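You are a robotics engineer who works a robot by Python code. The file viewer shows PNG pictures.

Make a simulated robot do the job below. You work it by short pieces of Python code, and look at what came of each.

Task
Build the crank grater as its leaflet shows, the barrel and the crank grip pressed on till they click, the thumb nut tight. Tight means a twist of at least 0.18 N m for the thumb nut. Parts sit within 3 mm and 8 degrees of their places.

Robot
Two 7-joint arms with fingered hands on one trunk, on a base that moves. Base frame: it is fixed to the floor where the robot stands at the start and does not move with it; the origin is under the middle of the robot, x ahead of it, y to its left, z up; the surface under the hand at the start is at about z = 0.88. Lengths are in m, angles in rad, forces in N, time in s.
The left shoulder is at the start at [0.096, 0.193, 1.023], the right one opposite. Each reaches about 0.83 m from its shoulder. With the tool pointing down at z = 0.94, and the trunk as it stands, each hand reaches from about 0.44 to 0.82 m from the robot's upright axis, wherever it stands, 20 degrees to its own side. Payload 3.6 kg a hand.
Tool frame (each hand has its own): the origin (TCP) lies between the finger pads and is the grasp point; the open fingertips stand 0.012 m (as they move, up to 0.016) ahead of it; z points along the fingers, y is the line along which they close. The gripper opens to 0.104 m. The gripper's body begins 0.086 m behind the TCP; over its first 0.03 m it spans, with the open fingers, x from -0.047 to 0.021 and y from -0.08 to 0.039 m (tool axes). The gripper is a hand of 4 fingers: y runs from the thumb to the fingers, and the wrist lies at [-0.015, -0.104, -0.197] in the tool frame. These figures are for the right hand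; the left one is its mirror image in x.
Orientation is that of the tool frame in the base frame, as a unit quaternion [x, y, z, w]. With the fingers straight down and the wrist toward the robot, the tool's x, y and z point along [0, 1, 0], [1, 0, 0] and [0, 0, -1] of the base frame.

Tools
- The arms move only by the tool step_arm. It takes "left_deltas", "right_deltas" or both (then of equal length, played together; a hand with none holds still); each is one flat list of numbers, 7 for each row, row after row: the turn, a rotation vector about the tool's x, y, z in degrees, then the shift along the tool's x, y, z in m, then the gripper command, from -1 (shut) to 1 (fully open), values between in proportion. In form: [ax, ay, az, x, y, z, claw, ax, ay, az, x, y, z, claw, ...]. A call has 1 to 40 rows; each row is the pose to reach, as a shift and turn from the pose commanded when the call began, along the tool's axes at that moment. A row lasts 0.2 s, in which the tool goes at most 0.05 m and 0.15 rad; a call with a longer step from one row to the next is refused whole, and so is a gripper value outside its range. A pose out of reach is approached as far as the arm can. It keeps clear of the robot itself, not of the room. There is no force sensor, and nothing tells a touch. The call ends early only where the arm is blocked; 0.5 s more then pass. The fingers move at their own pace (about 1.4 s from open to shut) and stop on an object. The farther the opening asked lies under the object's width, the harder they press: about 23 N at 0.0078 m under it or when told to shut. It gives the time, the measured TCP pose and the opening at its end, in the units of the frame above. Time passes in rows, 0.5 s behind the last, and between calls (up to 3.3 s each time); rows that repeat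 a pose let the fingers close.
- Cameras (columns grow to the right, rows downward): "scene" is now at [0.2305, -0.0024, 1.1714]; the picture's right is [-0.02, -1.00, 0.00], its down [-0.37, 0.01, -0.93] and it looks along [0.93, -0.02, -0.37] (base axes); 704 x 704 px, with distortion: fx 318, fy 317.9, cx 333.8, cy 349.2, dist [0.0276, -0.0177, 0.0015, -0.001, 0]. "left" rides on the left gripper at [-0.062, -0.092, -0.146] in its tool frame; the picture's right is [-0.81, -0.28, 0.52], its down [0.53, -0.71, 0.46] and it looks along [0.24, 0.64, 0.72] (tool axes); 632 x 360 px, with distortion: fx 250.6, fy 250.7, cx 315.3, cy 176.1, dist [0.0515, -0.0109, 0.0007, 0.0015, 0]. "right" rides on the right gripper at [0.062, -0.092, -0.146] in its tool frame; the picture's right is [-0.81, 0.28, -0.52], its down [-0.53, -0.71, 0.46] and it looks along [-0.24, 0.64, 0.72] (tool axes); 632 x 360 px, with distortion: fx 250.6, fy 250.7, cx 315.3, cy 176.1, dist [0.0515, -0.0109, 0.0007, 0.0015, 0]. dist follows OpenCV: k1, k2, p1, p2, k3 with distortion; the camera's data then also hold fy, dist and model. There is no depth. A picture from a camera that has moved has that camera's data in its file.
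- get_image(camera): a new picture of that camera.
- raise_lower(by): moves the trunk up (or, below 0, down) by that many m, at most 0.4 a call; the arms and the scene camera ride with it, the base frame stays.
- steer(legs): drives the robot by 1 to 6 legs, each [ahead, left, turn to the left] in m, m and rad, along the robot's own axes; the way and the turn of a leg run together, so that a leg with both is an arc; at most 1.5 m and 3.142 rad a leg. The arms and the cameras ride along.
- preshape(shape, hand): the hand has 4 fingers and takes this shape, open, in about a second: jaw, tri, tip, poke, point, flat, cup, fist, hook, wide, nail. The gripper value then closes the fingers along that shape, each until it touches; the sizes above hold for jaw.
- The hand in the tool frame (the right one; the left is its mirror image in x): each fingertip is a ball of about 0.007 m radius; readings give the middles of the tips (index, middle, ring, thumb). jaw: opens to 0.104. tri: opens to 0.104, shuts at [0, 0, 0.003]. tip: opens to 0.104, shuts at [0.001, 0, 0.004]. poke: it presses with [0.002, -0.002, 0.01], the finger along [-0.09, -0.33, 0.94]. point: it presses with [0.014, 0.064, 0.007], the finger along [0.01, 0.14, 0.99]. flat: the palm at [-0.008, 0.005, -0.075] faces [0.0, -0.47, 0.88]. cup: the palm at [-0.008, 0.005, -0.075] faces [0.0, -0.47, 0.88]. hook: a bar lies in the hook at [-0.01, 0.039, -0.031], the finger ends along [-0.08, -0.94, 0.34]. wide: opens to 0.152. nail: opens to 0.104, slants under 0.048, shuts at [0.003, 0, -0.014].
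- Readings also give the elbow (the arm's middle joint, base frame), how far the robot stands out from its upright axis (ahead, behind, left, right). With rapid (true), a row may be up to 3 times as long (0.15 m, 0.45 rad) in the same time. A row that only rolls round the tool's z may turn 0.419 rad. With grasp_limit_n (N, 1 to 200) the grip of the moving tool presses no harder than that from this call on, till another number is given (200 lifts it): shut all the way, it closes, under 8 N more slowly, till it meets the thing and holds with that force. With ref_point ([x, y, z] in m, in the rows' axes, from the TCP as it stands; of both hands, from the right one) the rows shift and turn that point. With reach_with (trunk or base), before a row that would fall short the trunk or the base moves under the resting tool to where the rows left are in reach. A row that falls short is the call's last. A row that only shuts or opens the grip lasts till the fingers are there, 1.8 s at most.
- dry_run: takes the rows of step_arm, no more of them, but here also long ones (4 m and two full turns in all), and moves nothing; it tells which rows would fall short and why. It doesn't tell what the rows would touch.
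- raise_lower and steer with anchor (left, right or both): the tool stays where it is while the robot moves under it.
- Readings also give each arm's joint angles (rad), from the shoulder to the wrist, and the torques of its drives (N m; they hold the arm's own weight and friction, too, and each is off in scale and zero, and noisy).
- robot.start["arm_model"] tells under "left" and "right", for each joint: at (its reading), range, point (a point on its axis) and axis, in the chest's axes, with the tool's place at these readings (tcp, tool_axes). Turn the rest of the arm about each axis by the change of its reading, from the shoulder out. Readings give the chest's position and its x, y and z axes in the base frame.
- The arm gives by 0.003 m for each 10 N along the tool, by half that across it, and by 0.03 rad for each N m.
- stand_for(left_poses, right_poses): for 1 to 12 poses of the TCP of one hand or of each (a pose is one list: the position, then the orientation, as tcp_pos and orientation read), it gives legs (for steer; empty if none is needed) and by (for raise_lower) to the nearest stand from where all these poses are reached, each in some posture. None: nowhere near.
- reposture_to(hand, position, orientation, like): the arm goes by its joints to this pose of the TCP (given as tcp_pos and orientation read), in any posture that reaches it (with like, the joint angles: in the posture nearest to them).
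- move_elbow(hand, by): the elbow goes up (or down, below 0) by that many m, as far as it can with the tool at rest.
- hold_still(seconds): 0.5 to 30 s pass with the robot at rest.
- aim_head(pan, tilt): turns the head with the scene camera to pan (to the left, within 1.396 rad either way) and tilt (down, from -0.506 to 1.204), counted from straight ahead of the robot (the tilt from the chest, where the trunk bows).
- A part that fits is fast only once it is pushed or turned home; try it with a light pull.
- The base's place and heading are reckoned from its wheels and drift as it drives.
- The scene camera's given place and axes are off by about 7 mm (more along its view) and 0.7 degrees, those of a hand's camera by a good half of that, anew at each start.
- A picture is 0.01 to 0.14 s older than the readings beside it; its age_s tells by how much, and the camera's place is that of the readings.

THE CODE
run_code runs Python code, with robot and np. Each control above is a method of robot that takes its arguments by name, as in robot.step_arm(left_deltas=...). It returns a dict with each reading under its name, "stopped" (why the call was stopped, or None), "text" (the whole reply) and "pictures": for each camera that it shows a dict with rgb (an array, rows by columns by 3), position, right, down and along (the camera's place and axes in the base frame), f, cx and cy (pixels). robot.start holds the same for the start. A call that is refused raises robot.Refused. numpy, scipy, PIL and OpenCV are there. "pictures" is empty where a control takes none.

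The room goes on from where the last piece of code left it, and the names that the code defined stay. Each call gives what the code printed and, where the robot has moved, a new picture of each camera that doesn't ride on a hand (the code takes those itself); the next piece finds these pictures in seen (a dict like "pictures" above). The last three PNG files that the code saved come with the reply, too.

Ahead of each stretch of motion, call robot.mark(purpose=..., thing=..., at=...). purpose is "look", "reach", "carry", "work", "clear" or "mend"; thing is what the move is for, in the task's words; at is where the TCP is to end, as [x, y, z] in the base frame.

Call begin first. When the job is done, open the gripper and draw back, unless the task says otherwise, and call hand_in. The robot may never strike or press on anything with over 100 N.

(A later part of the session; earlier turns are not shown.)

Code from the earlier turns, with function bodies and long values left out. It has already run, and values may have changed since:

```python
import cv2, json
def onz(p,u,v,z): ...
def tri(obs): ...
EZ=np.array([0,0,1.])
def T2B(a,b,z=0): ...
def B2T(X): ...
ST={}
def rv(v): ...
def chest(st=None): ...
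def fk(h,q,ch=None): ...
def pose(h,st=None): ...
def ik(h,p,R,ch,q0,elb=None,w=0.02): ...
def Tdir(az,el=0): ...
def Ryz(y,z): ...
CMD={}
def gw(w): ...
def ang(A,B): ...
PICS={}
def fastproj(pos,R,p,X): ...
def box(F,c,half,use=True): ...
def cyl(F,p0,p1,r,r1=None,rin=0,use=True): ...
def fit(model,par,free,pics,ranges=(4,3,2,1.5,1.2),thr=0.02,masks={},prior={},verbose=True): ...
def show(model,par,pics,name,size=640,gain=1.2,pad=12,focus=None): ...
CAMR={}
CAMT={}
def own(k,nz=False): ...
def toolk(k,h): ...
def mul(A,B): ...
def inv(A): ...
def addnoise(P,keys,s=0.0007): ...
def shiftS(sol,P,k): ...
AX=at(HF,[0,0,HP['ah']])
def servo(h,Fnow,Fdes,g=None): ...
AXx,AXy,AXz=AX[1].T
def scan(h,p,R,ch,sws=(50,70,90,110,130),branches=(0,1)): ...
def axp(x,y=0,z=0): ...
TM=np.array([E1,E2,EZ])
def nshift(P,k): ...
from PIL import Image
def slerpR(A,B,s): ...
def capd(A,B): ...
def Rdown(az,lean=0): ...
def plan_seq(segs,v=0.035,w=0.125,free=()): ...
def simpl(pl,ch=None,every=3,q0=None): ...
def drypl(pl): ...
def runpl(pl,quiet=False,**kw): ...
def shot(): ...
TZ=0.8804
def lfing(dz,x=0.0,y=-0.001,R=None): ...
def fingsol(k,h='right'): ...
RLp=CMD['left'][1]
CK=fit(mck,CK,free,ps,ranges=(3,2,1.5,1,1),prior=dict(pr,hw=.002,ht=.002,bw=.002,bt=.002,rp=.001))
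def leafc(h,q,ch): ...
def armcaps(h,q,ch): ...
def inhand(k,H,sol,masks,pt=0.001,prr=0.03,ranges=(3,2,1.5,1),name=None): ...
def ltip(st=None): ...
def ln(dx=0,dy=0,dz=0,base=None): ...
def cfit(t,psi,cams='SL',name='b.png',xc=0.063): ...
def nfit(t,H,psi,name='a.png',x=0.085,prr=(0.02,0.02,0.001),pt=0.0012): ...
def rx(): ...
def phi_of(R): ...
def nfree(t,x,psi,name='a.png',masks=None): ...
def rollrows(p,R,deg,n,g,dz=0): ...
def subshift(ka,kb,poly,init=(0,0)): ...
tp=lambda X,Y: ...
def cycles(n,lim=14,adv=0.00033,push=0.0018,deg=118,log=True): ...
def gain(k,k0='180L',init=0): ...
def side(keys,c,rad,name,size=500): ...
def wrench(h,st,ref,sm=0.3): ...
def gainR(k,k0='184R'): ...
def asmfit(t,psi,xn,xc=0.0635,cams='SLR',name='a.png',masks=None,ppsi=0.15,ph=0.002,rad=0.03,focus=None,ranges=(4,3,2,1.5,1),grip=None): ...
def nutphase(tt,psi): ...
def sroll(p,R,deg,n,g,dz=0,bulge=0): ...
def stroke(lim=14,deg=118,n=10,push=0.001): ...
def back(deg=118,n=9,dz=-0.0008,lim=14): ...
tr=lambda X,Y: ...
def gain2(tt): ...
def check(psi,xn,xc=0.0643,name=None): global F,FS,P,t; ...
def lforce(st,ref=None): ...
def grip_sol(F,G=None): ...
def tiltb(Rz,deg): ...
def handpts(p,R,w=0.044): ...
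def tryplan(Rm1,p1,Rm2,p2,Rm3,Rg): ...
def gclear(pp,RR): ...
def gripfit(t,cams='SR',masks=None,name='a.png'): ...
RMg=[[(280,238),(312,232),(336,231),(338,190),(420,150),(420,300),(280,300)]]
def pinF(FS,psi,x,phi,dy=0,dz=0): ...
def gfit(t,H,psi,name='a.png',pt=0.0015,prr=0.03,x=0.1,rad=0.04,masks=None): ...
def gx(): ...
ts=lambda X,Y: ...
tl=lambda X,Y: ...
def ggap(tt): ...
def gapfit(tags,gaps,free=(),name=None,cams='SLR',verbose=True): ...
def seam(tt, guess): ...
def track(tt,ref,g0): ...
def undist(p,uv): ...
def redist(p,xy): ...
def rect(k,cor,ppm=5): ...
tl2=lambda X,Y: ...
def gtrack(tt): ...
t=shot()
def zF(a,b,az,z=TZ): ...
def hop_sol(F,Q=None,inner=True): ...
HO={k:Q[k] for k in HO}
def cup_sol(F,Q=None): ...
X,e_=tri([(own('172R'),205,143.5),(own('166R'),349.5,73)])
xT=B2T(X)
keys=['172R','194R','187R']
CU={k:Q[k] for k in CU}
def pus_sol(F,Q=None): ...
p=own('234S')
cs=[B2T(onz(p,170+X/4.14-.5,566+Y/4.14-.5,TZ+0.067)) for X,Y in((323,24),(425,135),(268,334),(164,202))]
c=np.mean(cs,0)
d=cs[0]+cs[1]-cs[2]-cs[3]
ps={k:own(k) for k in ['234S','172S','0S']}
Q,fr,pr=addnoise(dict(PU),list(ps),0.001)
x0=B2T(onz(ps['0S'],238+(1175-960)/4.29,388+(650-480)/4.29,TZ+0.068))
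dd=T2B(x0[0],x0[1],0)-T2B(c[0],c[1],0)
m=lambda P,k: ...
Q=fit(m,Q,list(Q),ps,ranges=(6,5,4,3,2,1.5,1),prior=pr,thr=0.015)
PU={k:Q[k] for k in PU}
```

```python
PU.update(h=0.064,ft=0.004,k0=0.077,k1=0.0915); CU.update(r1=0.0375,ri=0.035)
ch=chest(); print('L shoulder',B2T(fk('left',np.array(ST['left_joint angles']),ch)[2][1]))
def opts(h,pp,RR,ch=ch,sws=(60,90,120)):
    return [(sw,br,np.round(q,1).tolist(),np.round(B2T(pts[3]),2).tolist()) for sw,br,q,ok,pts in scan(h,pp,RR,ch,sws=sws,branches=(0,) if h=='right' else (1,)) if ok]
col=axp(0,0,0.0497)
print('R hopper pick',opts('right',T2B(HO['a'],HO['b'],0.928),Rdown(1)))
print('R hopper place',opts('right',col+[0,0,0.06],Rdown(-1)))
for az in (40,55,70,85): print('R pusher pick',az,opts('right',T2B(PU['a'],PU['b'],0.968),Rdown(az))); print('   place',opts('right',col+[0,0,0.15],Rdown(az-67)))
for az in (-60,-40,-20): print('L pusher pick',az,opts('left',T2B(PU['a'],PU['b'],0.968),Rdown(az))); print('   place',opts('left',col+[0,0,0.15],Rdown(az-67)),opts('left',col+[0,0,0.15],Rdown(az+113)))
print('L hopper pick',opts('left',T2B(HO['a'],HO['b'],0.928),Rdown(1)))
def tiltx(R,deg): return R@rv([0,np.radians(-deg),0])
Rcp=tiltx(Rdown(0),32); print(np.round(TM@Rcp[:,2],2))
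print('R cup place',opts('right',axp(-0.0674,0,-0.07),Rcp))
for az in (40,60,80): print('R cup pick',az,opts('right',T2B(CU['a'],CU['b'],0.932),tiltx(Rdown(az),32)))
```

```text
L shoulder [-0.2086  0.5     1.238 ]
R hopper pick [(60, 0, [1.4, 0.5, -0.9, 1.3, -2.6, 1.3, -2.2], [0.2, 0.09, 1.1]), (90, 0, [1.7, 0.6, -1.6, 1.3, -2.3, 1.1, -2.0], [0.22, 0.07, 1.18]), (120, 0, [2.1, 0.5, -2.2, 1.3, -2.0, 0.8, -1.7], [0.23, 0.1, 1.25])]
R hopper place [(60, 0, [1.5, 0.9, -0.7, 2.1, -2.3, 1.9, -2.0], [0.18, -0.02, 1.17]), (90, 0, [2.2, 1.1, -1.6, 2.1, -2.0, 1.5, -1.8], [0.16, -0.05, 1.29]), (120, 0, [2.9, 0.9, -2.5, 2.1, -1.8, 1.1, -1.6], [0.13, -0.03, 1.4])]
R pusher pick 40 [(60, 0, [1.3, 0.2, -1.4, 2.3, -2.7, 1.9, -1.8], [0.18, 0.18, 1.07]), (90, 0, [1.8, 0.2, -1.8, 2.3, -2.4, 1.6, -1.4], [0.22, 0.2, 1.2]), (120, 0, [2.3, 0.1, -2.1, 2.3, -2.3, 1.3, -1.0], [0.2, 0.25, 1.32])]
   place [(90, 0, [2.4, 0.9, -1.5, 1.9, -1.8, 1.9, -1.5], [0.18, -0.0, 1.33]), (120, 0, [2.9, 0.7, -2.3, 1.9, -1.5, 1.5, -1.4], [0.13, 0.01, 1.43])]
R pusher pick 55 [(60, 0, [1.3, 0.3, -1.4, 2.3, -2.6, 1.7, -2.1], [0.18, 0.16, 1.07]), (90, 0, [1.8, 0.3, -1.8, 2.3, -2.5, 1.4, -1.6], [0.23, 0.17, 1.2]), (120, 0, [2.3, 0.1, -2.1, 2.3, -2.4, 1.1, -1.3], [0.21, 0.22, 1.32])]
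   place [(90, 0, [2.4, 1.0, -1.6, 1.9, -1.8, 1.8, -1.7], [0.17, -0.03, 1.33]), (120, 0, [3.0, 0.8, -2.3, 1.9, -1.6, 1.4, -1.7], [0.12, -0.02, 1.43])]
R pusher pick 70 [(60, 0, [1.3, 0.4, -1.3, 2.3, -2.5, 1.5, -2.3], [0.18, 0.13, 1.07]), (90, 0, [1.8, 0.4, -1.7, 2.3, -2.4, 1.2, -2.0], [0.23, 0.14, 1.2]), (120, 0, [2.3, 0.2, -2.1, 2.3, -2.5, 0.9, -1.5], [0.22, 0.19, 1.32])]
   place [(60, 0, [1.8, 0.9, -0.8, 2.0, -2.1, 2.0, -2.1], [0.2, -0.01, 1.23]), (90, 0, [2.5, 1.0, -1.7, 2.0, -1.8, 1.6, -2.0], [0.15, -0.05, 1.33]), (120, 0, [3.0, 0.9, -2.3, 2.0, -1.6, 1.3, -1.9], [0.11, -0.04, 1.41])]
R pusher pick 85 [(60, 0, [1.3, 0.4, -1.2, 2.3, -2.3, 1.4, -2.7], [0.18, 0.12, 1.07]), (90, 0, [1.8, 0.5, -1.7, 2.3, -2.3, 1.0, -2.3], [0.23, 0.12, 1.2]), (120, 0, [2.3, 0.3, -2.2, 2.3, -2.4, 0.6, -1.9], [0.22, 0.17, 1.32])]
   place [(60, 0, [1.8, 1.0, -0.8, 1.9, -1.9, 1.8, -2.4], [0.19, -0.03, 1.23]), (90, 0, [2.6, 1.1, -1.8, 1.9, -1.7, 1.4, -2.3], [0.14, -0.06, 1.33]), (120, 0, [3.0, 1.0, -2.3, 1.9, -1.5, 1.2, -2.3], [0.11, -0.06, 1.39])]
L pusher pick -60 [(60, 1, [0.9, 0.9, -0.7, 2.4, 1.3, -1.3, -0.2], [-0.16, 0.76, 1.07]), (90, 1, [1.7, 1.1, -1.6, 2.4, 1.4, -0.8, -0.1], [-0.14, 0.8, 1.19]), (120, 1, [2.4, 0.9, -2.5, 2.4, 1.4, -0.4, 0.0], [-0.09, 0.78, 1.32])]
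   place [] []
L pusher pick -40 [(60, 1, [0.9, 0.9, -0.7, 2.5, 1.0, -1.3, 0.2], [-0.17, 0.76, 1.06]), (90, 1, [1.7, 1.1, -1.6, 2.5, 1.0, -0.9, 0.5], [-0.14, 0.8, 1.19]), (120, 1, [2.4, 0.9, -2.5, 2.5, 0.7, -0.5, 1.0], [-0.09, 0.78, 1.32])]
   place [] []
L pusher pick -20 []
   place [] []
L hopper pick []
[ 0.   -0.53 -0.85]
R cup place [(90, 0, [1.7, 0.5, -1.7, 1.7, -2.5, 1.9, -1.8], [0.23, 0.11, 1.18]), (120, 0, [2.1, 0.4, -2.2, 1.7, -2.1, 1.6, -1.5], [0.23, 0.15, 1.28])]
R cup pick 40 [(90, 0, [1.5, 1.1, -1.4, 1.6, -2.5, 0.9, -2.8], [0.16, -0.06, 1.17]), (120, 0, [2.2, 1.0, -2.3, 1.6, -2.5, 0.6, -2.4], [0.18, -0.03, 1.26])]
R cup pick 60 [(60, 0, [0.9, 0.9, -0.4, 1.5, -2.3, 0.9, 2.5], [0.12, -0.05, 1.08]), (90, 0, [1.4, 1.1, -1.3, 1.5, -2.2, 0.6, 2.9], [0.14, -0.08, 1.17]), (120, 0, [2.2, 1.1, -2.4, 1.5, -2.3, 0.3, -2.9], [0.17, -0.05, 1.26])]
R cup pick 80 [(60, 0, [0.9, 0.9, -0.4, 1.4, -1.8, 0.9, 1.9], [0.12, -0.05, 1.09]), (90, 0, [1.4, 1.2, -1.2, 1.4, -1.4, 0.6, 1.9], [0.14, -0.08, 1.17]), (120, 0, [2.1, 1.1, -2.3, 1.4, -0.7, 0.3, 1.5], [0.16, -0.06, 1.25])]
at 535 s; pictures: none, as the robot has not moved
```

```python
def qof(pp,RR,sw=95):
    o=[x for x in scan('right',pp,RR,ch,sws=(sw,),branches=(0,))]; return o[0][2]
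keyq=[qof(T2B(HO['a'],HO['b'],0.928),Rdown(1)),qof(T2B(0.47,0.30,1.13),Rdown(1)),qof(T2B(PU['a'],PU['b'],0.968),Rdown(70)),qof(T2B(0.13,0.46,1.08),Rdown(60)),qof(T2B(0.25,0.36,1.2),Rdown(35)),qof(col+[0,0,0.15],Rdown(3)),qof(axp(-0.085,0,-0.05),Rcp,105)]
capsR=[armcaps('right',q_,ch) for q_ in keyq]; ql=np.array(ST['left_joint angles']); res=[]
pL=own(t+'L')
for a in (0.22,0.28,0.34):
  for b in (0.54,0.60):
    for z in (1.22,1.28):
      for az,le in ((-30,25),(-45,25),(-30,45),(-50,45),(-65,30)):
        pp,RR=T2B(a,b,z),Rdown(az,le); q_,e_,er_,pts=ik('left',pp,RR,ch,ql)
        if e_+er_*0.1>0.002: continue
        cl=armcaps('left',q_,ch); cpos=pp+RR@CAMT['left']; Rc_=RR@CAMR['left']; uv=fastproj(cpos,Rc_,pL,np.array([col,col+[0,0,0.06],axp(-0.067,0,-0.11)]))[0]
        res.append((round(min(capd(cl,c_) for c_ in capsR),3),round(leafc('left',q_,ch),3),a,b,z,az,le,np.round(uv).astype(int).tolist(),round(float(np.linalg.norm(cpos-col)),2)))
for r in sorted(res,key=lambda r:-r[0]):
    uv=np.array(r[7])
    if r[0]>0.03 and r[1]>0.05 and uv[:2,0].max()<600 and uv[:2,0].min()>370 and uv[:2,1].max()<330: print(r)
```

```text
(np.float64(0.17), np.float64(0.126), 0.28, 0.6, 1.28, -30, 25, [[530, 129], [519, 98], [533, 223]], 0.55)
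(np.float64(0.167), np.float64(0.121), 0.28, 0.6, 1.28, -30, 45, [[595, 188], [572, 152], [630, 313]], 0.53)
(np.float64(0.165), np.float64(0.125), 0.28, 0.6, 1.28, -45, 25, [[462, 142], [450, 117], [480, 223]], 0.57)
(np.float64(0.164), np.float64(0.132), 0.34, 0.6, 1.28, -30, 25, [[583, 127], [574, 91], [581, 235]], 0.52)
(np.float64(0.154), np.float64(0.078), 0.34, 0.6, 1.22, -45, 25, [[489, 108], [476, 76], [507, 204]], 0.52)
(np.float64(0.154), np.float64(0.132), 0.34, 0.6, 1.28, -45, 25, [[500, 136], [489, 108], [517, 226]], 0.55)
(np.float64(0.152), np.float64(0.123), 0.28, 0.6, 1.28, -65, 30, [[407, 179], [393, 158], [437, 251]], 0.6)
(np.float64(0.152), np.float64(0.078), 0.34, 0.6, 1.22, -30, 25, [[574, 91], [564, 49], [572, 209]], 0.49)
(np.float64(0.149), np.float64(0.12), 0.28, 0.6, 1.28, -50, 45, [[491, 207], [473, 179], [531, 307]], 0.57)
(np.float64(0.145), np.float64(0.14), 0.22, 0.6, 1.28, -45, 25, [[431, 147], [419, 125], [449, 220]], 0.6)
(np.float64(0.145), np.float64(0.137), 0.22, 0.6, 1.28, -50, 45, [[458, 212], [442, 188], [492, 302]], 0.6)
(np.float64(0.145), np.float64(0.124), 0.34, 0.6, 1.28, -50, 45, [[532, 200], [512, 169], [581, 313]], 0.55)
(np.float64(0.144), np.float64(0.141), 0.22, 0.6, 1.28, -30, 25, [[490, 131], [478, 104], [496, 214]], 0.57)
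(np.float64(0.143), np.float64(0.063), 0.28, 0.6, 1.22, -50, 45, [[473, 179], [455, 152], [511, 278]], 0.55)
(np.float64(0.143), np.float64(0.066), 0.28, 0.6, 1.22, -65, 30, [[393, 158], [379, 136], [425, 233]], 0.57)
(np.float64(0.141), np.float64(0.139), 0.22, 0.6, 1.28, -30, 45, [[545, 190], [525, 159], [574, 297]], 0.57)
(np.float64(0.141), np.float64(0.068), 0.28, 0.6, 1.22, -45, 25, [[450, 117], [437, 90], [469, 203]], 0.54)
(np.float64(0.141), np.float64(0.077), 0.34, 0.6, 1.22, -65, 30, [[421, 147], [407, 123], [455, 227]], 0.55)
(np.float64(0.14), np.float64(0.072), 0.34, 0.6, 1.22, -50, 45, [[512, 169], [492, 138], [558, 280]], 0.52)
(np.float64(0.139), np.float64(0.068), 0.28, 0.6, 1.22, -30, 25, [[519, 98], [508, 63], [523, 200]], 0.51)
(np.float64(0.139), np.float64(0.064), 0.28, 0.6, 1.22, -30, 45, [[572, 152], [549, 116], [606, 277]], 0.51)
(np.float64(0.138), np.float64(0.119), 0.34, 0.54, 1.28, -50, 45, [[525, 221], [503, 188], [579, 348]], 0.5)
(np.float64(0.137), np.float64(0.154), 0.34, 0.54, 1.28, -45, 25, [[491, 160], [478, 131], [511, 254]], 0.51)
(np.float64(0.136), np.float64(0.131), 0.34, 0.6, 1.28, -65, 30, [[435, 170], [421, 147], [468, 248]], 0.58)
(np.float64(0.135), np.float64(0.154), 0.34, 0.54, 1.28, -30, 25, [[562, 156], [551, 121], [563, 264]], 0.48)
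(np.float64(0.13), np.float64(0.136), 0.34, 0.54, 1.28, -65, 30, [[434, 188], [419, 163], [471, 273]], 0.53)
(np.float64(0.129), np.float64(0.142), 0.28, 0.54, 1.28, -50, 45, [[482, 226], [462, 197], [525, 337]], 0.52)
(np.float64(0.128), np.float64(0.145), 0.28, 0.54, 1.28, -65, 30, [[404, 196], [389, 174], [438, 275]], 0.55)
(np.float64(0.125), np.float64(0.144), 0.28, 0.54, 1.28, -30, 45, [[572, 213], [547, 176], [608, 345]], 0.49)
(np.float64(0.124), np.float64(0.148), 0.28, 0.54, 1.28, -45, 25, [[452, 163], [439, 138], [472, 247]], 0.53)
(np.float64(0.123), np.float64(0.149), 0.28, 0.54, 1.28, -30, 25, [[510, 154], [497, 124], [516, 248]], 0.51)
(np.float64(0.114), np.float64(0.087), 0.22, 0.6, 1.22, -50, 45, [[442, 188], [426, 163], [474, 276]], 0.58)
(np.float64(0.113), np.float64(0.09), 0.22, 0.6, 1.22, -45, 25, [[419, 125], [406, 100], [438, 202]], 0.57)
(np.float64(0.111), np.float64(0.091), 0.22, 0.6, 1.22, -30, 25, [[478, 104], [466, 74], [486, 194]], 0.54)
(np.float64(0.11), np.float64(0.09), 0.22, 0.6, 1.22, -30, 45, [[525, 159], [505, 129], [553, 266]], 0.54)
(np.float64(0.109), np.float64(0.094), 0.34, 0.54, 1.22, -65, 30, [[419, 163], [403, 137], [457, 251]], 0.5)
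(np.float64(0.107), np.float64(0.161), 0.22, 0.54, 1.28, -45, 25, [[421, 166], [408, 144], [441, 242]], 0.56)
(np.float64(0.106), np.float64(0.157), 0.22, 0.54, 1.28, -50, 45, [[448, 230], [430, 204], [484, 329]], 0.55)
(np.float64(0.106), np.float64(0.108), 0.34, 0.54, 1.22, -45, 25, [[478, 131], [464, 98], [499, 231]], 0.47)
(np.float64(0.106), np.float64(0.094), 0.34, 0.54, 1.22, -50, 45, [[503, 188], [481, 154], [554, 312]], 0.47)
(np.float64(0.105), np.float64(0.162), 0.22, 0.54, 1.28, -30, 25, [[471, 153], [458, 126], [480, 236]], 0.54)
(np.float64(0.104), np.float64(0.109), 0.34, 0.54, 1.22, -30, 25, [[551, 121], [538, 79], [552, 239]], 0.44)
(np.float64(0.102), np.float64(0.16), 0.22, 0.54, 1.28, -30, 45, [[523, 212], [502, 180], [553, 324]], 0.53)
(np.float64(0.091), np.float64(0.097), 0.28, 0.54, 1.22, -65, 30, [[389, 174], [373, 150], [424, 255]], 0.52)
(np.float64(0.09), np.float64(0.094), 0.28, 0.54, 1.22, -50, 45, [[462, 197], [443, 167], [504, 305]], 0.5)
(np.float64(0.089), np.float64(0.1), 0.28, 0.54, 1.22, -45, 25, [[439, 138], [424, 110], [460, 227]], 0.49)
(np.float64(0.087), np.float64(0.102), 0.28, 0.54, 1.22, -30, 25, [[497, 124], [484, 89], [505, 226]], 0.47)
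(np.float64(0.087), np.float64(0.098), 0.28, 0.54, 1.22, -30, 45, [[547, 176], [523, 138], [583, 307]], 0.46)
(np.float64(0.068), np.float64(0.118), 0.22, 0.54, 1.22, -45, 25, [[408, 144], [393, 119], [429, 224]], 0.52)
(np.float64(0.068), np.float64(0.114), 0.22, 0.54, 1.22, -50, 45, [[430, 204], [413, 178], [464, 300]], 0.53)
(np.float64(0.067), np.float64(0.12), 0.22, 0.54, 1.22, -30, 25, [[458, 126], [444, 97], [468, 216]], 0.5)
(np.float64(0.064), np.float64(0.118), 0.22, 0.54, 1.22, -30, 45, [[502, 180], [482, 148], [531, 291]], 0.5)
at 535 s; pictures: none, as the robot has not moved
```

```python
robot.mark(purpose='work',thing='barrel',at=[float(x) for x in pose('left')[0]])
print(ltip(),lforce(ST))
runpl(plan_seq([dict(left=[ln(0.007,0.0045,-0.002)],n=3),dict(left=[ln(0.003,0.0035,-0.008)],n=3)]),quiet=True,grasp_limit_n=200); print(ltip(),lforce(ST))
t=shot(); print(t)
F,FS,P=asmfit(t,271,0.073,xc=0.0635,grip=0.073,masks={t+'R':RMg},rad=0.075,focus=axp(0.04,0,-0.04),ph=0.003,ranges=(5,4,3,2,1.5,1))
print('gap %.2f'%((P['xg']-P['xc']-CK['bt'])*1000),'tilt (a,b)',np.round(np.degrees(TM@F[1][:,2])[:2],2))
```

```text
[ 2.4  1.1 30.7] [  1.6  -4.3 -19.5]
[ 3.8  6.2 28. ] [  6.3  -0.1 -23.8]
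235
235 ox=0.22 oy=0.30 oz=-0.01 r_ox=-0.74 r_oy=0.58 r_oz=0.07 x0=34.41 sy=0.11 sz=-0.50 xc=63.42 xn=72.66 xs=51.62 r_psi=267.08 xg=73.25 | nut-crank gap 0.53
gap 1.80 tilt (a,b) [-0.08 -0.77]
at 536 s; pictures: scene, a.png
```

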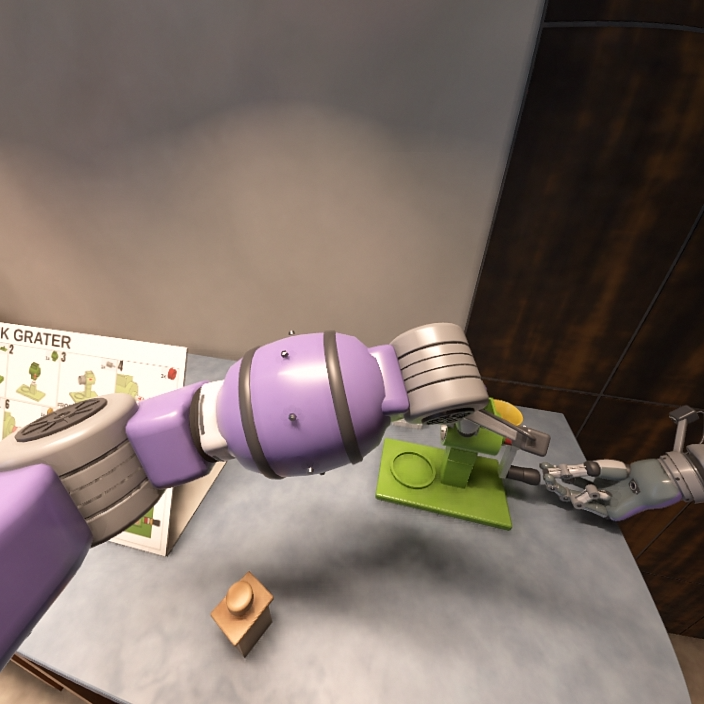

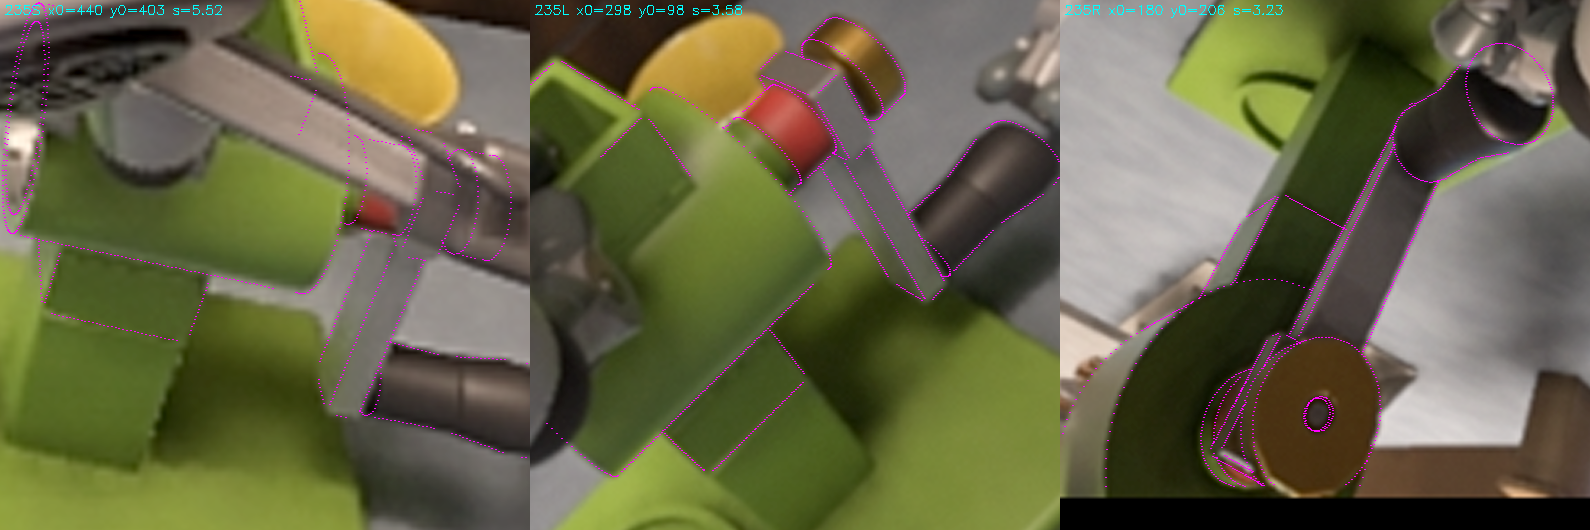

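```python
runpl(plan_seq([dict(left=[ln(-0.0048,-0.001,-0.003)],n=3)]),quiet=True,grasp_limit_n=200); lt=ltip(); print(lt,lforce(ST))
t=shot(); F,FS,P=asmfit(t,268,0.073,xc=0.0635,grip=0.073,masks={t+'R':RMg},name=None,ph=0.003); print('gap %.2f'%((P['xg']-P['xc']-CK['bt'])*1000),'tilt (a,b)',np.round(np.degrees(TM@F[1][:,2])[:2],2))
side([t+'S',t+'L',t+'R','172S','166L','199R'],axp(0,0,-0.0575),0.035,'b.png',size=450)
p0,R0=CMD['right']; gH=gw(0.072); Rh=Rdown(np.degrees(HO['r_az'])+90); ph_=T2B(HO['a'],HO['b'],0.9295)
pLk=(T2B(0.33,0.50,1.20),Rdown(-40,25),-1)
segs=[dict(left=[lfing(0.0,x=lt[0]/1000-0.001,y=lt[1]/1000-0.001)],n=4),
      dict(left=[lfing(0.06,x=lt[0]/1000-0.001,y=0.002)],right=[(p0+AXx*0.04+AXz*0.04,R0,-1)],n=3),
      dict(left=[(T2B(0.32,0.36,1.18),slerpR(RLp,pLk[1],0.5),-1),pLk],right=[(T2B(0.42,0.06,1.07),tiltb(Rdown(-35),50),gw(0.04)),(T2B(0.48,0.16,1.10),tiltb(Rdown(-5),15),gH)],v=0.04,w=0.145),
      dict(right=[(T2B(0.505,0.29,1.06),Rh,gH),(ph_+[0,0,0.045],Rh,gH)],v=0.04,ease=True)]
pl=plan_seq(segs); print(len(pl['right'])); q=simpl(pl,every=3); print(drypl(pl))
```

```text
[ 5.2  6.9 29.5] [  4.5   0.8 -25.6]
236 ox=0.44 oy=0.14 oz=-0.22 r_ox=-0.78 r_oy=0.54 r_oz=0.02 x0=34.16 sy=0.15 sz=-0.55 xc=63.28 xn=72.40 xs=51.26 r_psi=266.24 xg=72.24 | nut-crank gap 0.41
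gap 0.94 tilt (a,b) [-0.05 -0.74]
29
0  | l [0.3  0.27 1.03] [ 1.7  0.  -1.4  1.6  0.8 -1.3  0.9] e0.000 elb[0.08 0.58 1.16] leaf 0.140 | r [0.36 0.1  0.95] [ 1.7  1.4 -1.9  1.3 -0.3  1.1 -2. ] e0.000 elb[ 0.1  -0.12  1.21] leaf 0.554 | arms 0.156
3  | l [0.31 0.26 1.05] [ 1.7 -0.  -1.3  1.6  0.8 -1.4  0.9] e0.000 elb[0.09 0.57 1.17] leaf 0.144 | r [0.36 0.1  0.95] [ 1.7  1.4 -1.9  1.3 -0.3  1.1 -2. ] e0.000 elb[ 0.1  -0.12  1.21] leaf 0.554 | arms 0.162
6  | l [0.3  0.26 1.11] [ 1.8 -0.  -1.2  1.6  0.9 -1.5  0.9] e0.000 elb[0.09 0.57 1.21] leaf 0.156 | r [0.36 0.06 0.99] [ 1.7  1.4 -1.9  1.2 -0.4  1.2 -1.9] e0.000 elb[ 0.08 -0.13  1.22] leaf 0.568 | arms 0.206
9  | l [0.31 0.31 1.14] [ 1.8  0.1 -1.2  1.7  1.  -1.4  0.7] e0.000 elb[0.08 0.62 1.21] leaf 0.150 | r [0.38 0.06 1.02] [ 1.9  1.5 -1.8  1.4 -0.8  1.1 -1.9] e0.000 elb[ 0.06 -0.14  1.23] leaf 0.568 | arms 0.238
12  | l [0.32 0.35 1.17] [ 1.8  0.3 -1.1  1.8  1.1 -1.3  0.6] e0.000 elb[0.06 0.66 1.21] leaf 0.149 | r [0.4  0.06 1.05] [ 2.   1.5 -1.7  1.5 -1.1  1.  -1.9] e0.000 elb[ 0.05 -0.14  1.24] leaf 0.568 | arms 0.274
15  | l [0.32 0.41 1.19] [ 1.8  0.4 -1.   1.8  1.2 -1.2  0.4] e0.000 elb[0.03 0.7  1.2 ] leaf 0.143 | r [0.43 0.07 1.07] [ 2.   1.5 -1.7  1.6 -1.4  0.9 -2. ] e0.000 elb[ 0.06 -0.14  1.24] leaf 0.568 | arms 0.275
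18  | l [0.33 0.46 1.19] [ 1.7  0.5 -0.9  1.7  1.3 -1.1  0.1] e0.000 elb[0.   0.72 1.19] leaf 0.139 | r [0.46 0.13 1.09] [ 2.1  1.3 -1.6  1.6 -1.7  1.  -2. ] e0.000 elb[ 0.12 -0.1   1.25] leaf 0.509 | arms 0.275
21  | l [0.33 0.5  1.2 ] [ 1.7  0.6 -0.8  1.7  1.5 -1.1 -0.1] e0.000 elb[-0.01  0.74  1.18] leaf 0.125 | r [0.48 0.18 1.09] [ 2.1  1.1 -1.7  1.6 -1.9  1.1 -2.1] e0.000 elb[ 0.16 -0.06  1.27] leaf 0.433 | arms 0.250
24  | l [0.33 0.5  1.2 ] [ 1.7  0.6 -0.8  1.7  1.5 -1.1 -0.1] e0.000 elb[-0.01  0.74  1.18] leaf 0.125 | r [0.5  0.27 1.06] [ 2.1  0.8 -1.7  1.4 -2.   1.2 -2. ] e0.000 elb[0.21 0.03 1.27] leaf 0.318 | arms 0.140
27  | l [0.33 0.5  1.2 ] [ 1.7  0.6 -0.8  1.7  1.5 -1.1 -0.1] e0.000 elb[-0.01  0.74  1.18] leaf 0.125 | r [0.5  0.31 0.99] [ 2.   0.6 -1.8  1.3 -2.1  1.1 -1.9] e0.000 elb[0.22 0.07 1.24] leaf 0.274 | arms 0.126
28  | l [0.33 0.5  1.2 ] [ 1.7  0.6 -0.8  1.7  1.5 -1.1 -0.1] e0.000 elb[-0.01  0.74  1.18] leaf 0.125 | r [0.5  0.31 0.97] [ 1.9  0.6 -1.8  1.3 -2.1  1.1 -1.9] e0.000 elb[0.22 0.07 1.23] leaf 0.271 | arms 0.129
True
at 537 s; pictures: scene, b.png
```

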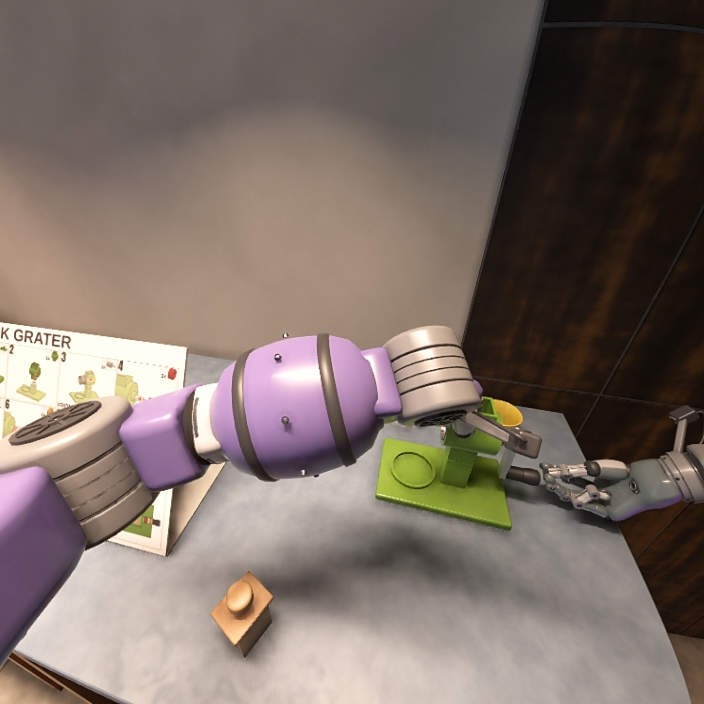

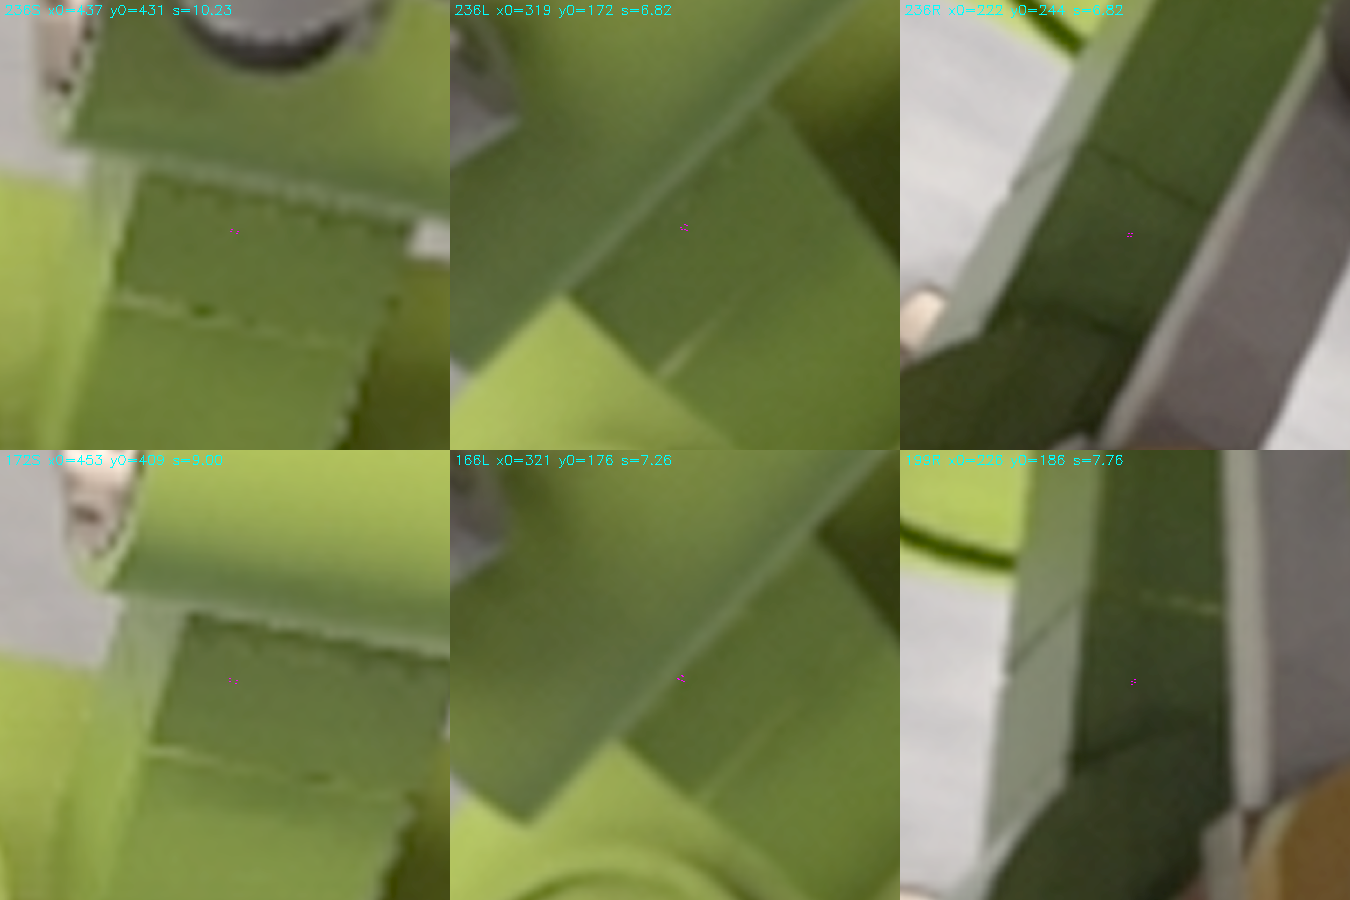

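```python
def gcloud(level=0):
    P_=[]
    for x in np.linspace(-0.035,0.04,9):
        for th in np.linspace(0,2*np.pi,20,endpoint=False): P_.append([x,0.0325*np.cos(th),0.0325*np.sin(th)])
    top=[0.05,0.10,0.104][level]; hx,hy=(0.026,0.021) if level==0 else (0.030,0.025)
    for z in np.linspace(0.03,top,8):
        for x in np.linspace(-hx,hx,7):
            for y in (-hy,0,hy): P_.append([x,y,z])
    if level==2:
        for th in np.linspace(0,2*np.pi,12,endpoint=False): P_+= [[0.014*np.cos(th),0.014*np.sin(th),z] for z in (0.113,0.128)]
    for x in np.linspace(0.04,0.086,6):
        for th in np.linspace(0,2*np.pi,10,endpoint=False): P_.append([x,0.014*np.cos(th),0.014*np.sin(th)])
    for x in np.linspace(0.063,0.117,6):
        for th in np.linspace(0,2*np.pi,10,endpoint=False): P_.append([x,0.013*np.cos(th),-0.07+0.013*np.sin(th)])
    for z in np.linspace(-0.12,-0.03,8):
        for x in (-0.02,0,0.02):
            for y in (-0.017,0.017): P_.append([x,y,z])
    return AX[0]+np.array(P_)@AX[1].T
def pseg(X,a,b):
    d=b-a; s=np.clip((X-a)@d/(d@d),0,1); return np.linalg.norm(X-a-s[:,None]*d,axis=1)
def handcaps(p,R,w):
    f=lambda v:p+R@np.array(v); yk=0.041+0.55*(w/2+0.0065-0.0144)
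    return [(f([s,w/2+.0065,.004]),f([s*1.1,yk,-0.03]),0.009) for s in(.0095,-.0095)]+[(f([s*1.1,yk,-0.03]),f([s*1.1,0.03,-0.085]),0.01) for s in(.0095,-.0095)]+[(f([0,-w/2-.0085,.003]),f([0,-0.05,-0.06]),0.011),(f([0,-0.05,-0.06]),f([0,-0.055,-0.11]),0.021),(f([-0.03,0.022,-0.032]),f([-0.036,0.03,-0.085]),0.011),(f([-0.03,0.022,-0.032]),f([-0.025,-0.005,-0.055]),0.01),(f([-0.033,0.025,-0.088]),f([-0.03,-0.04,-0.125]),0.015),(f([0.008,0.025,-0.088]),f([0.005,-0.04,-0.125]),0.015)]
def pathclear(pl,level=0,every=1,X=None):
    X=gcloud(level) if X is None else X; ch=chest(); q=np.array(ST['right_joint angles']); out=[]
    for pp,RR,g in pl['right'][::every]:
        q=ik('right',pp,RR,ch,q)[0]; cs=armcaps('right',q,ch); cs=cs[:5]+cs[6:]
        out.append((int(1000*min(pseg(X,a,b).min()-r for a,b,r in cs)),int(1000*min(pseg(X,a,b).min()-r for a,b,r in handcaps(pp,RR,max(0.052*(g+1),0.015))))))
    return out
segs[0]=dict(left=[lfing(0.0,x=lt[0]/1000-0.0015,y=lt[1]/1000-0.002)],n=4); pl=plan_seq(segs)
c=pathclear(pl); print(c); print(pathclear({'right':[(ph_,Rh,gH)]}))
if min(min(x) for x in c[5:])>12:
    robot.mark(purpose='reach',thing='hopper',at=[float(x) for x in ph_]); runpl(pl,grasp_limit_n=200); t=shot(); print(t)
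    Image.fromarray(np.vstack([cv2.resize(PICS[t+c_]['rgb'],None,fx=2,fy=2,interpolation=cv2.INTER_CUBIC) for c_ in 'LR'])).save('lr.png')
```

```text
[(59, 5), (59, 5), (59, 5), (59, 5), (71, 19), (86, 32), (101, 47), (104, 50), (109, 56), (116, 64), (123, 72), (130, 73), (133, 76), (137, 80), (142, 84), (137, 80), (133, 75), (131, 74), (134, 76), (130, 70), (127, 68), (119, 61), (109, 59), (106, 64), (105, 67), (94, 67), (74, 65), (60, 59), (54, 59)]
[(28, 54)]
left T [0.3313 0.4995 1.2003] cmd-meas mm [-1.3  0.5 -0.3] 0.52deg w 0.0 q [1.653, 0.611, -0.834, 1.696, 1.471, -1.068, -0.099] elb [-0.015  0.739  1.18 ] leaf 0.202
right T [0.5041 0.3113 0.9762] cmd-meas mm [-2.2  3.2 -1.7] 0.29deg w 0.0707 q [1.95, 0.635, -1.801, 1.321, -2.131, 1.061, -1.911] elb [0.225 0.072 1.233] leaf 0.363
237
at 544 s; pictures: scene, lr.png
```

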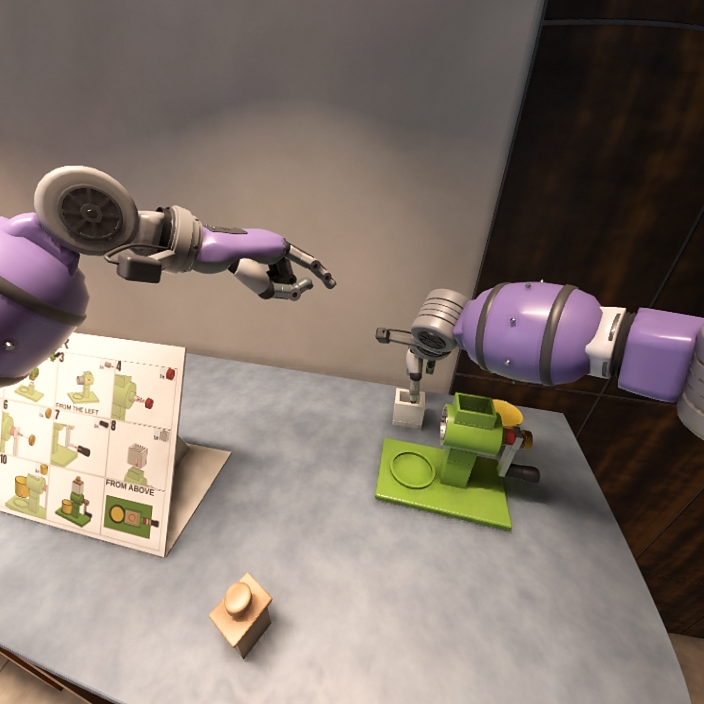

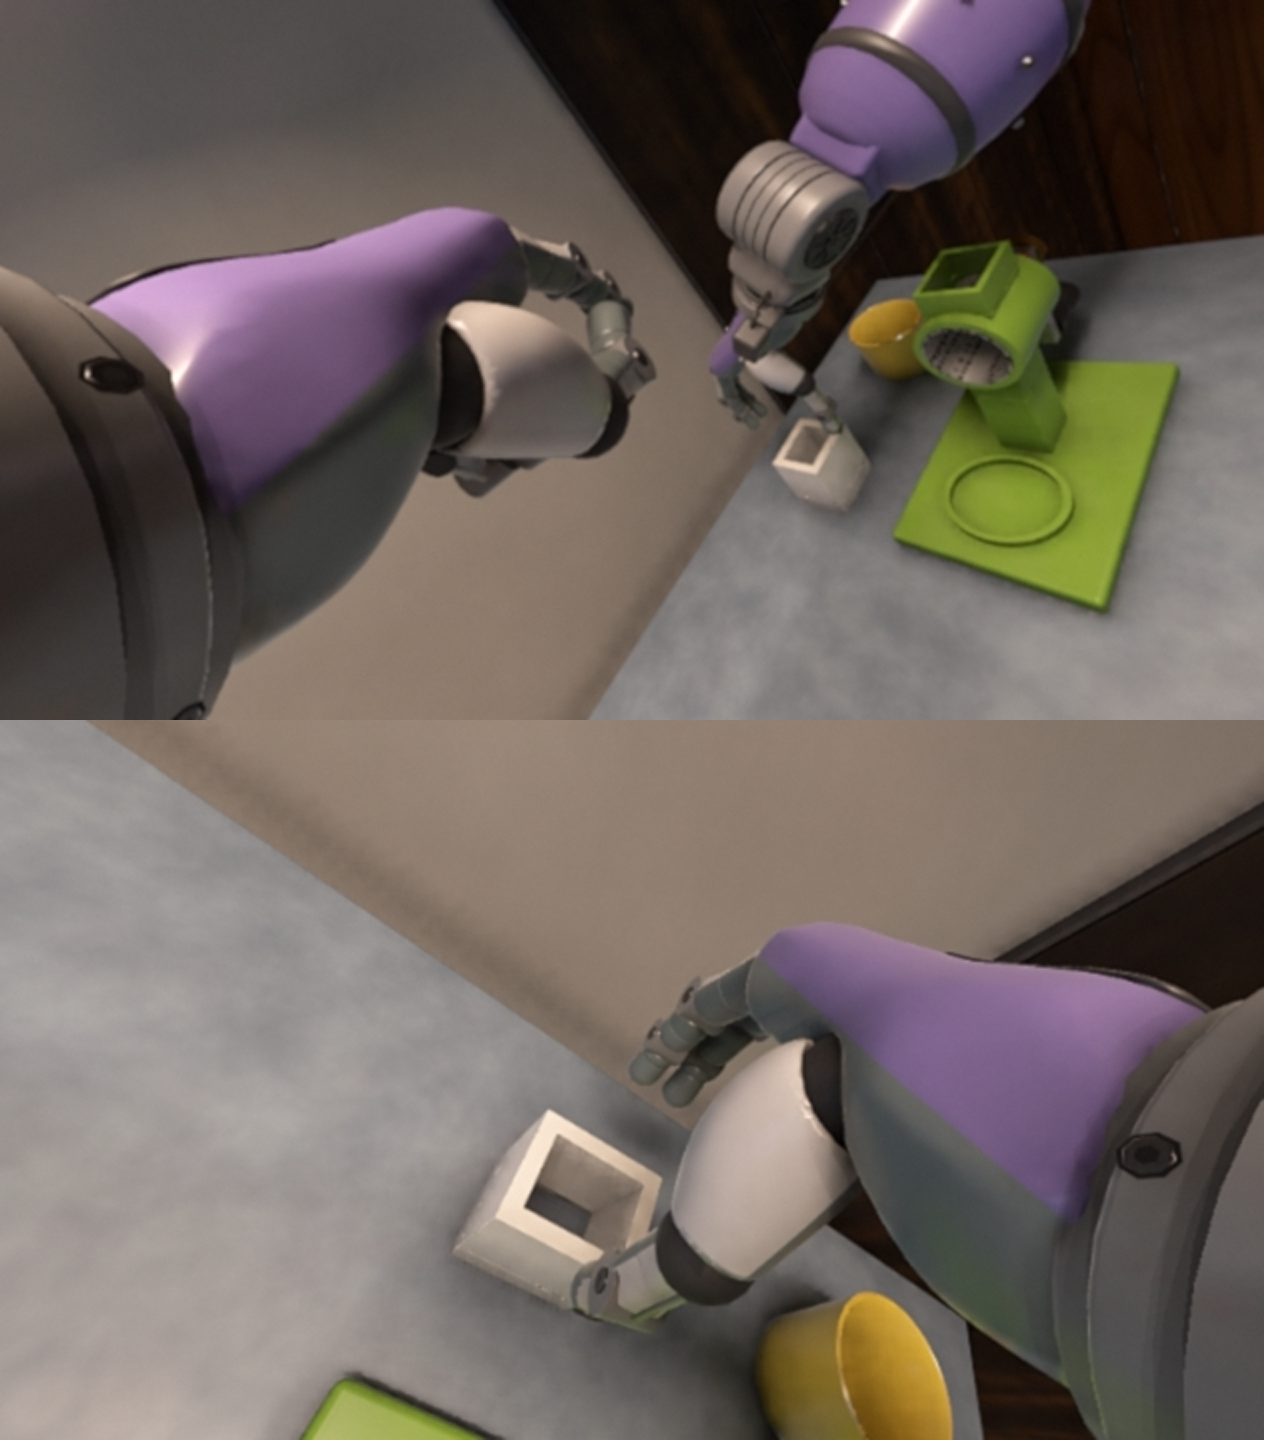

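```python
RMh=[[(283,280),(292,266),(327,252),(336,230),(345,200),(420,150),(420,320),(283,320)]]
keys=[t+'R',t+'L']; Q,fr,pr=addnoise(dict(a=HO['a'],b=HO['b'],r_az=HO['r_az']),keys,0.001)
m=lambda P,k:shiftS(hop_sol(zF(P['a'],P['b'],np.degrees(P['r_az'])))+fingsol(k,'right'),P,k); ps={k:own(k) for k in keys}
Q=fit(m,Q,list(Q),ps,ranges=(4,3,2,1.5,1),prior=pr,thr=0.015,masks={t+'R':RMh}); show(m,Q,ps,'b.png',size=520)
Fh=zF(Q['a'],Q['b'],np.degrees(Q['r_az'])); Fh=(Fh[0]+nshift(Q,t+'R'),Fh[1]); Tk=toolk(t+'R','right')
Tdes=(Fh[0]+EZ*(HO['H']-0.011+0.0037)+Fh[1][:,1]*0.0005,Ryz(Fh[1][:,1],-EZ)); tg=servo('right',Tk,Tdes,g=gH); print(np.round(TM@(tg[0]-CMD['right'][0])*1000,1),np.degrees(ang(tg[1],CMD['right'][1])))
pl=plan_seq([dict(right=[(tg[0]+EZ*0.02,tg[1],gH)],n=2),dict(right=[tg],n=2)]); pl['right']+=[(tg[0],tg[1],-1)]
if np.linalg.norm((tg[0]-CMD['right'][0])[:2])<0.006:
    runpl(pl,grasp_limit_n=15); print(ST['right_fingertips']); t=shot(); print(t)
    H0=mul(inv(toolk(t+'R','right')),Fh)
    RMh2=[[(284,268),(292,252),(327,242),(336,230),(345,200),(420,150),(420,320),(284,320)]]
    Hh=inhand(t+'R',H0,hop_sol,RMh2,name='a.png',prr=0.03,pt=0.0015); print(np.round(Hh[0]*1000,2),np.round(np.degrees(Hh[1]),1))
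```

```text
a=501.76(0.78)  b=314.20(0.75)  r_az=-88.74(0.18)  n_237Rx=-0.31(0.79)  n_237Ry=0.12(0.73)  n_237Rz=0.24(0.29)  n_237Lx=0.30(0.80)  n_237Ly=-0.12(0.73)  n_237Lz=0.70(0.75)
    237R 243 / 301 med 0.14    237L 100 / 104 med 0.15
[ -1.8   0.8 -42.1] 0.4154134743780493
left T [0.3313 0.4995 1.2002] cmd-meas mm [-1.3  0.5 -0.2] 0.37deg w 0.0 q [1.653, 0.611, -0.834, 1.696, 1.471, -1.068, -0.098] elb [-0.015  0.739  1.18 ] leaf 0.202
right T [0.5001 0.314  0.9332] cmd-meas mm [ 0.   1.3 -0.8] 0.12deg w 0.045 q [1.874, 0.623, -1.815, 1.293, -2.185, 0.993, -1.873] elb [0.225 0.076 1.212] leaf 0.363
[[0.0088, 0.0291, 0.0035], [-0.0077, 0.0289, 0.0034], [-0.025, -0.007, -0.0574], [-0.0002, -0.0313, 0.0034]]
238
mx=-0.01(0.14)  my=-2.10(0.19)  mz=-0.18(0.30)  r_mx=0.06(0.14)  r_my=-0.17(0.14)  r_mz=0.32(0.20)
    238R 210 / 350 med 0.14
[-0.19 -1.09 52.87] [[-57.3  -0.4   0.5]
 [ -0.4  57.3   0. ]
 [ -0.5   0.  -57.3]]
at 547 s; pictures: scene, b.png, a.png
```

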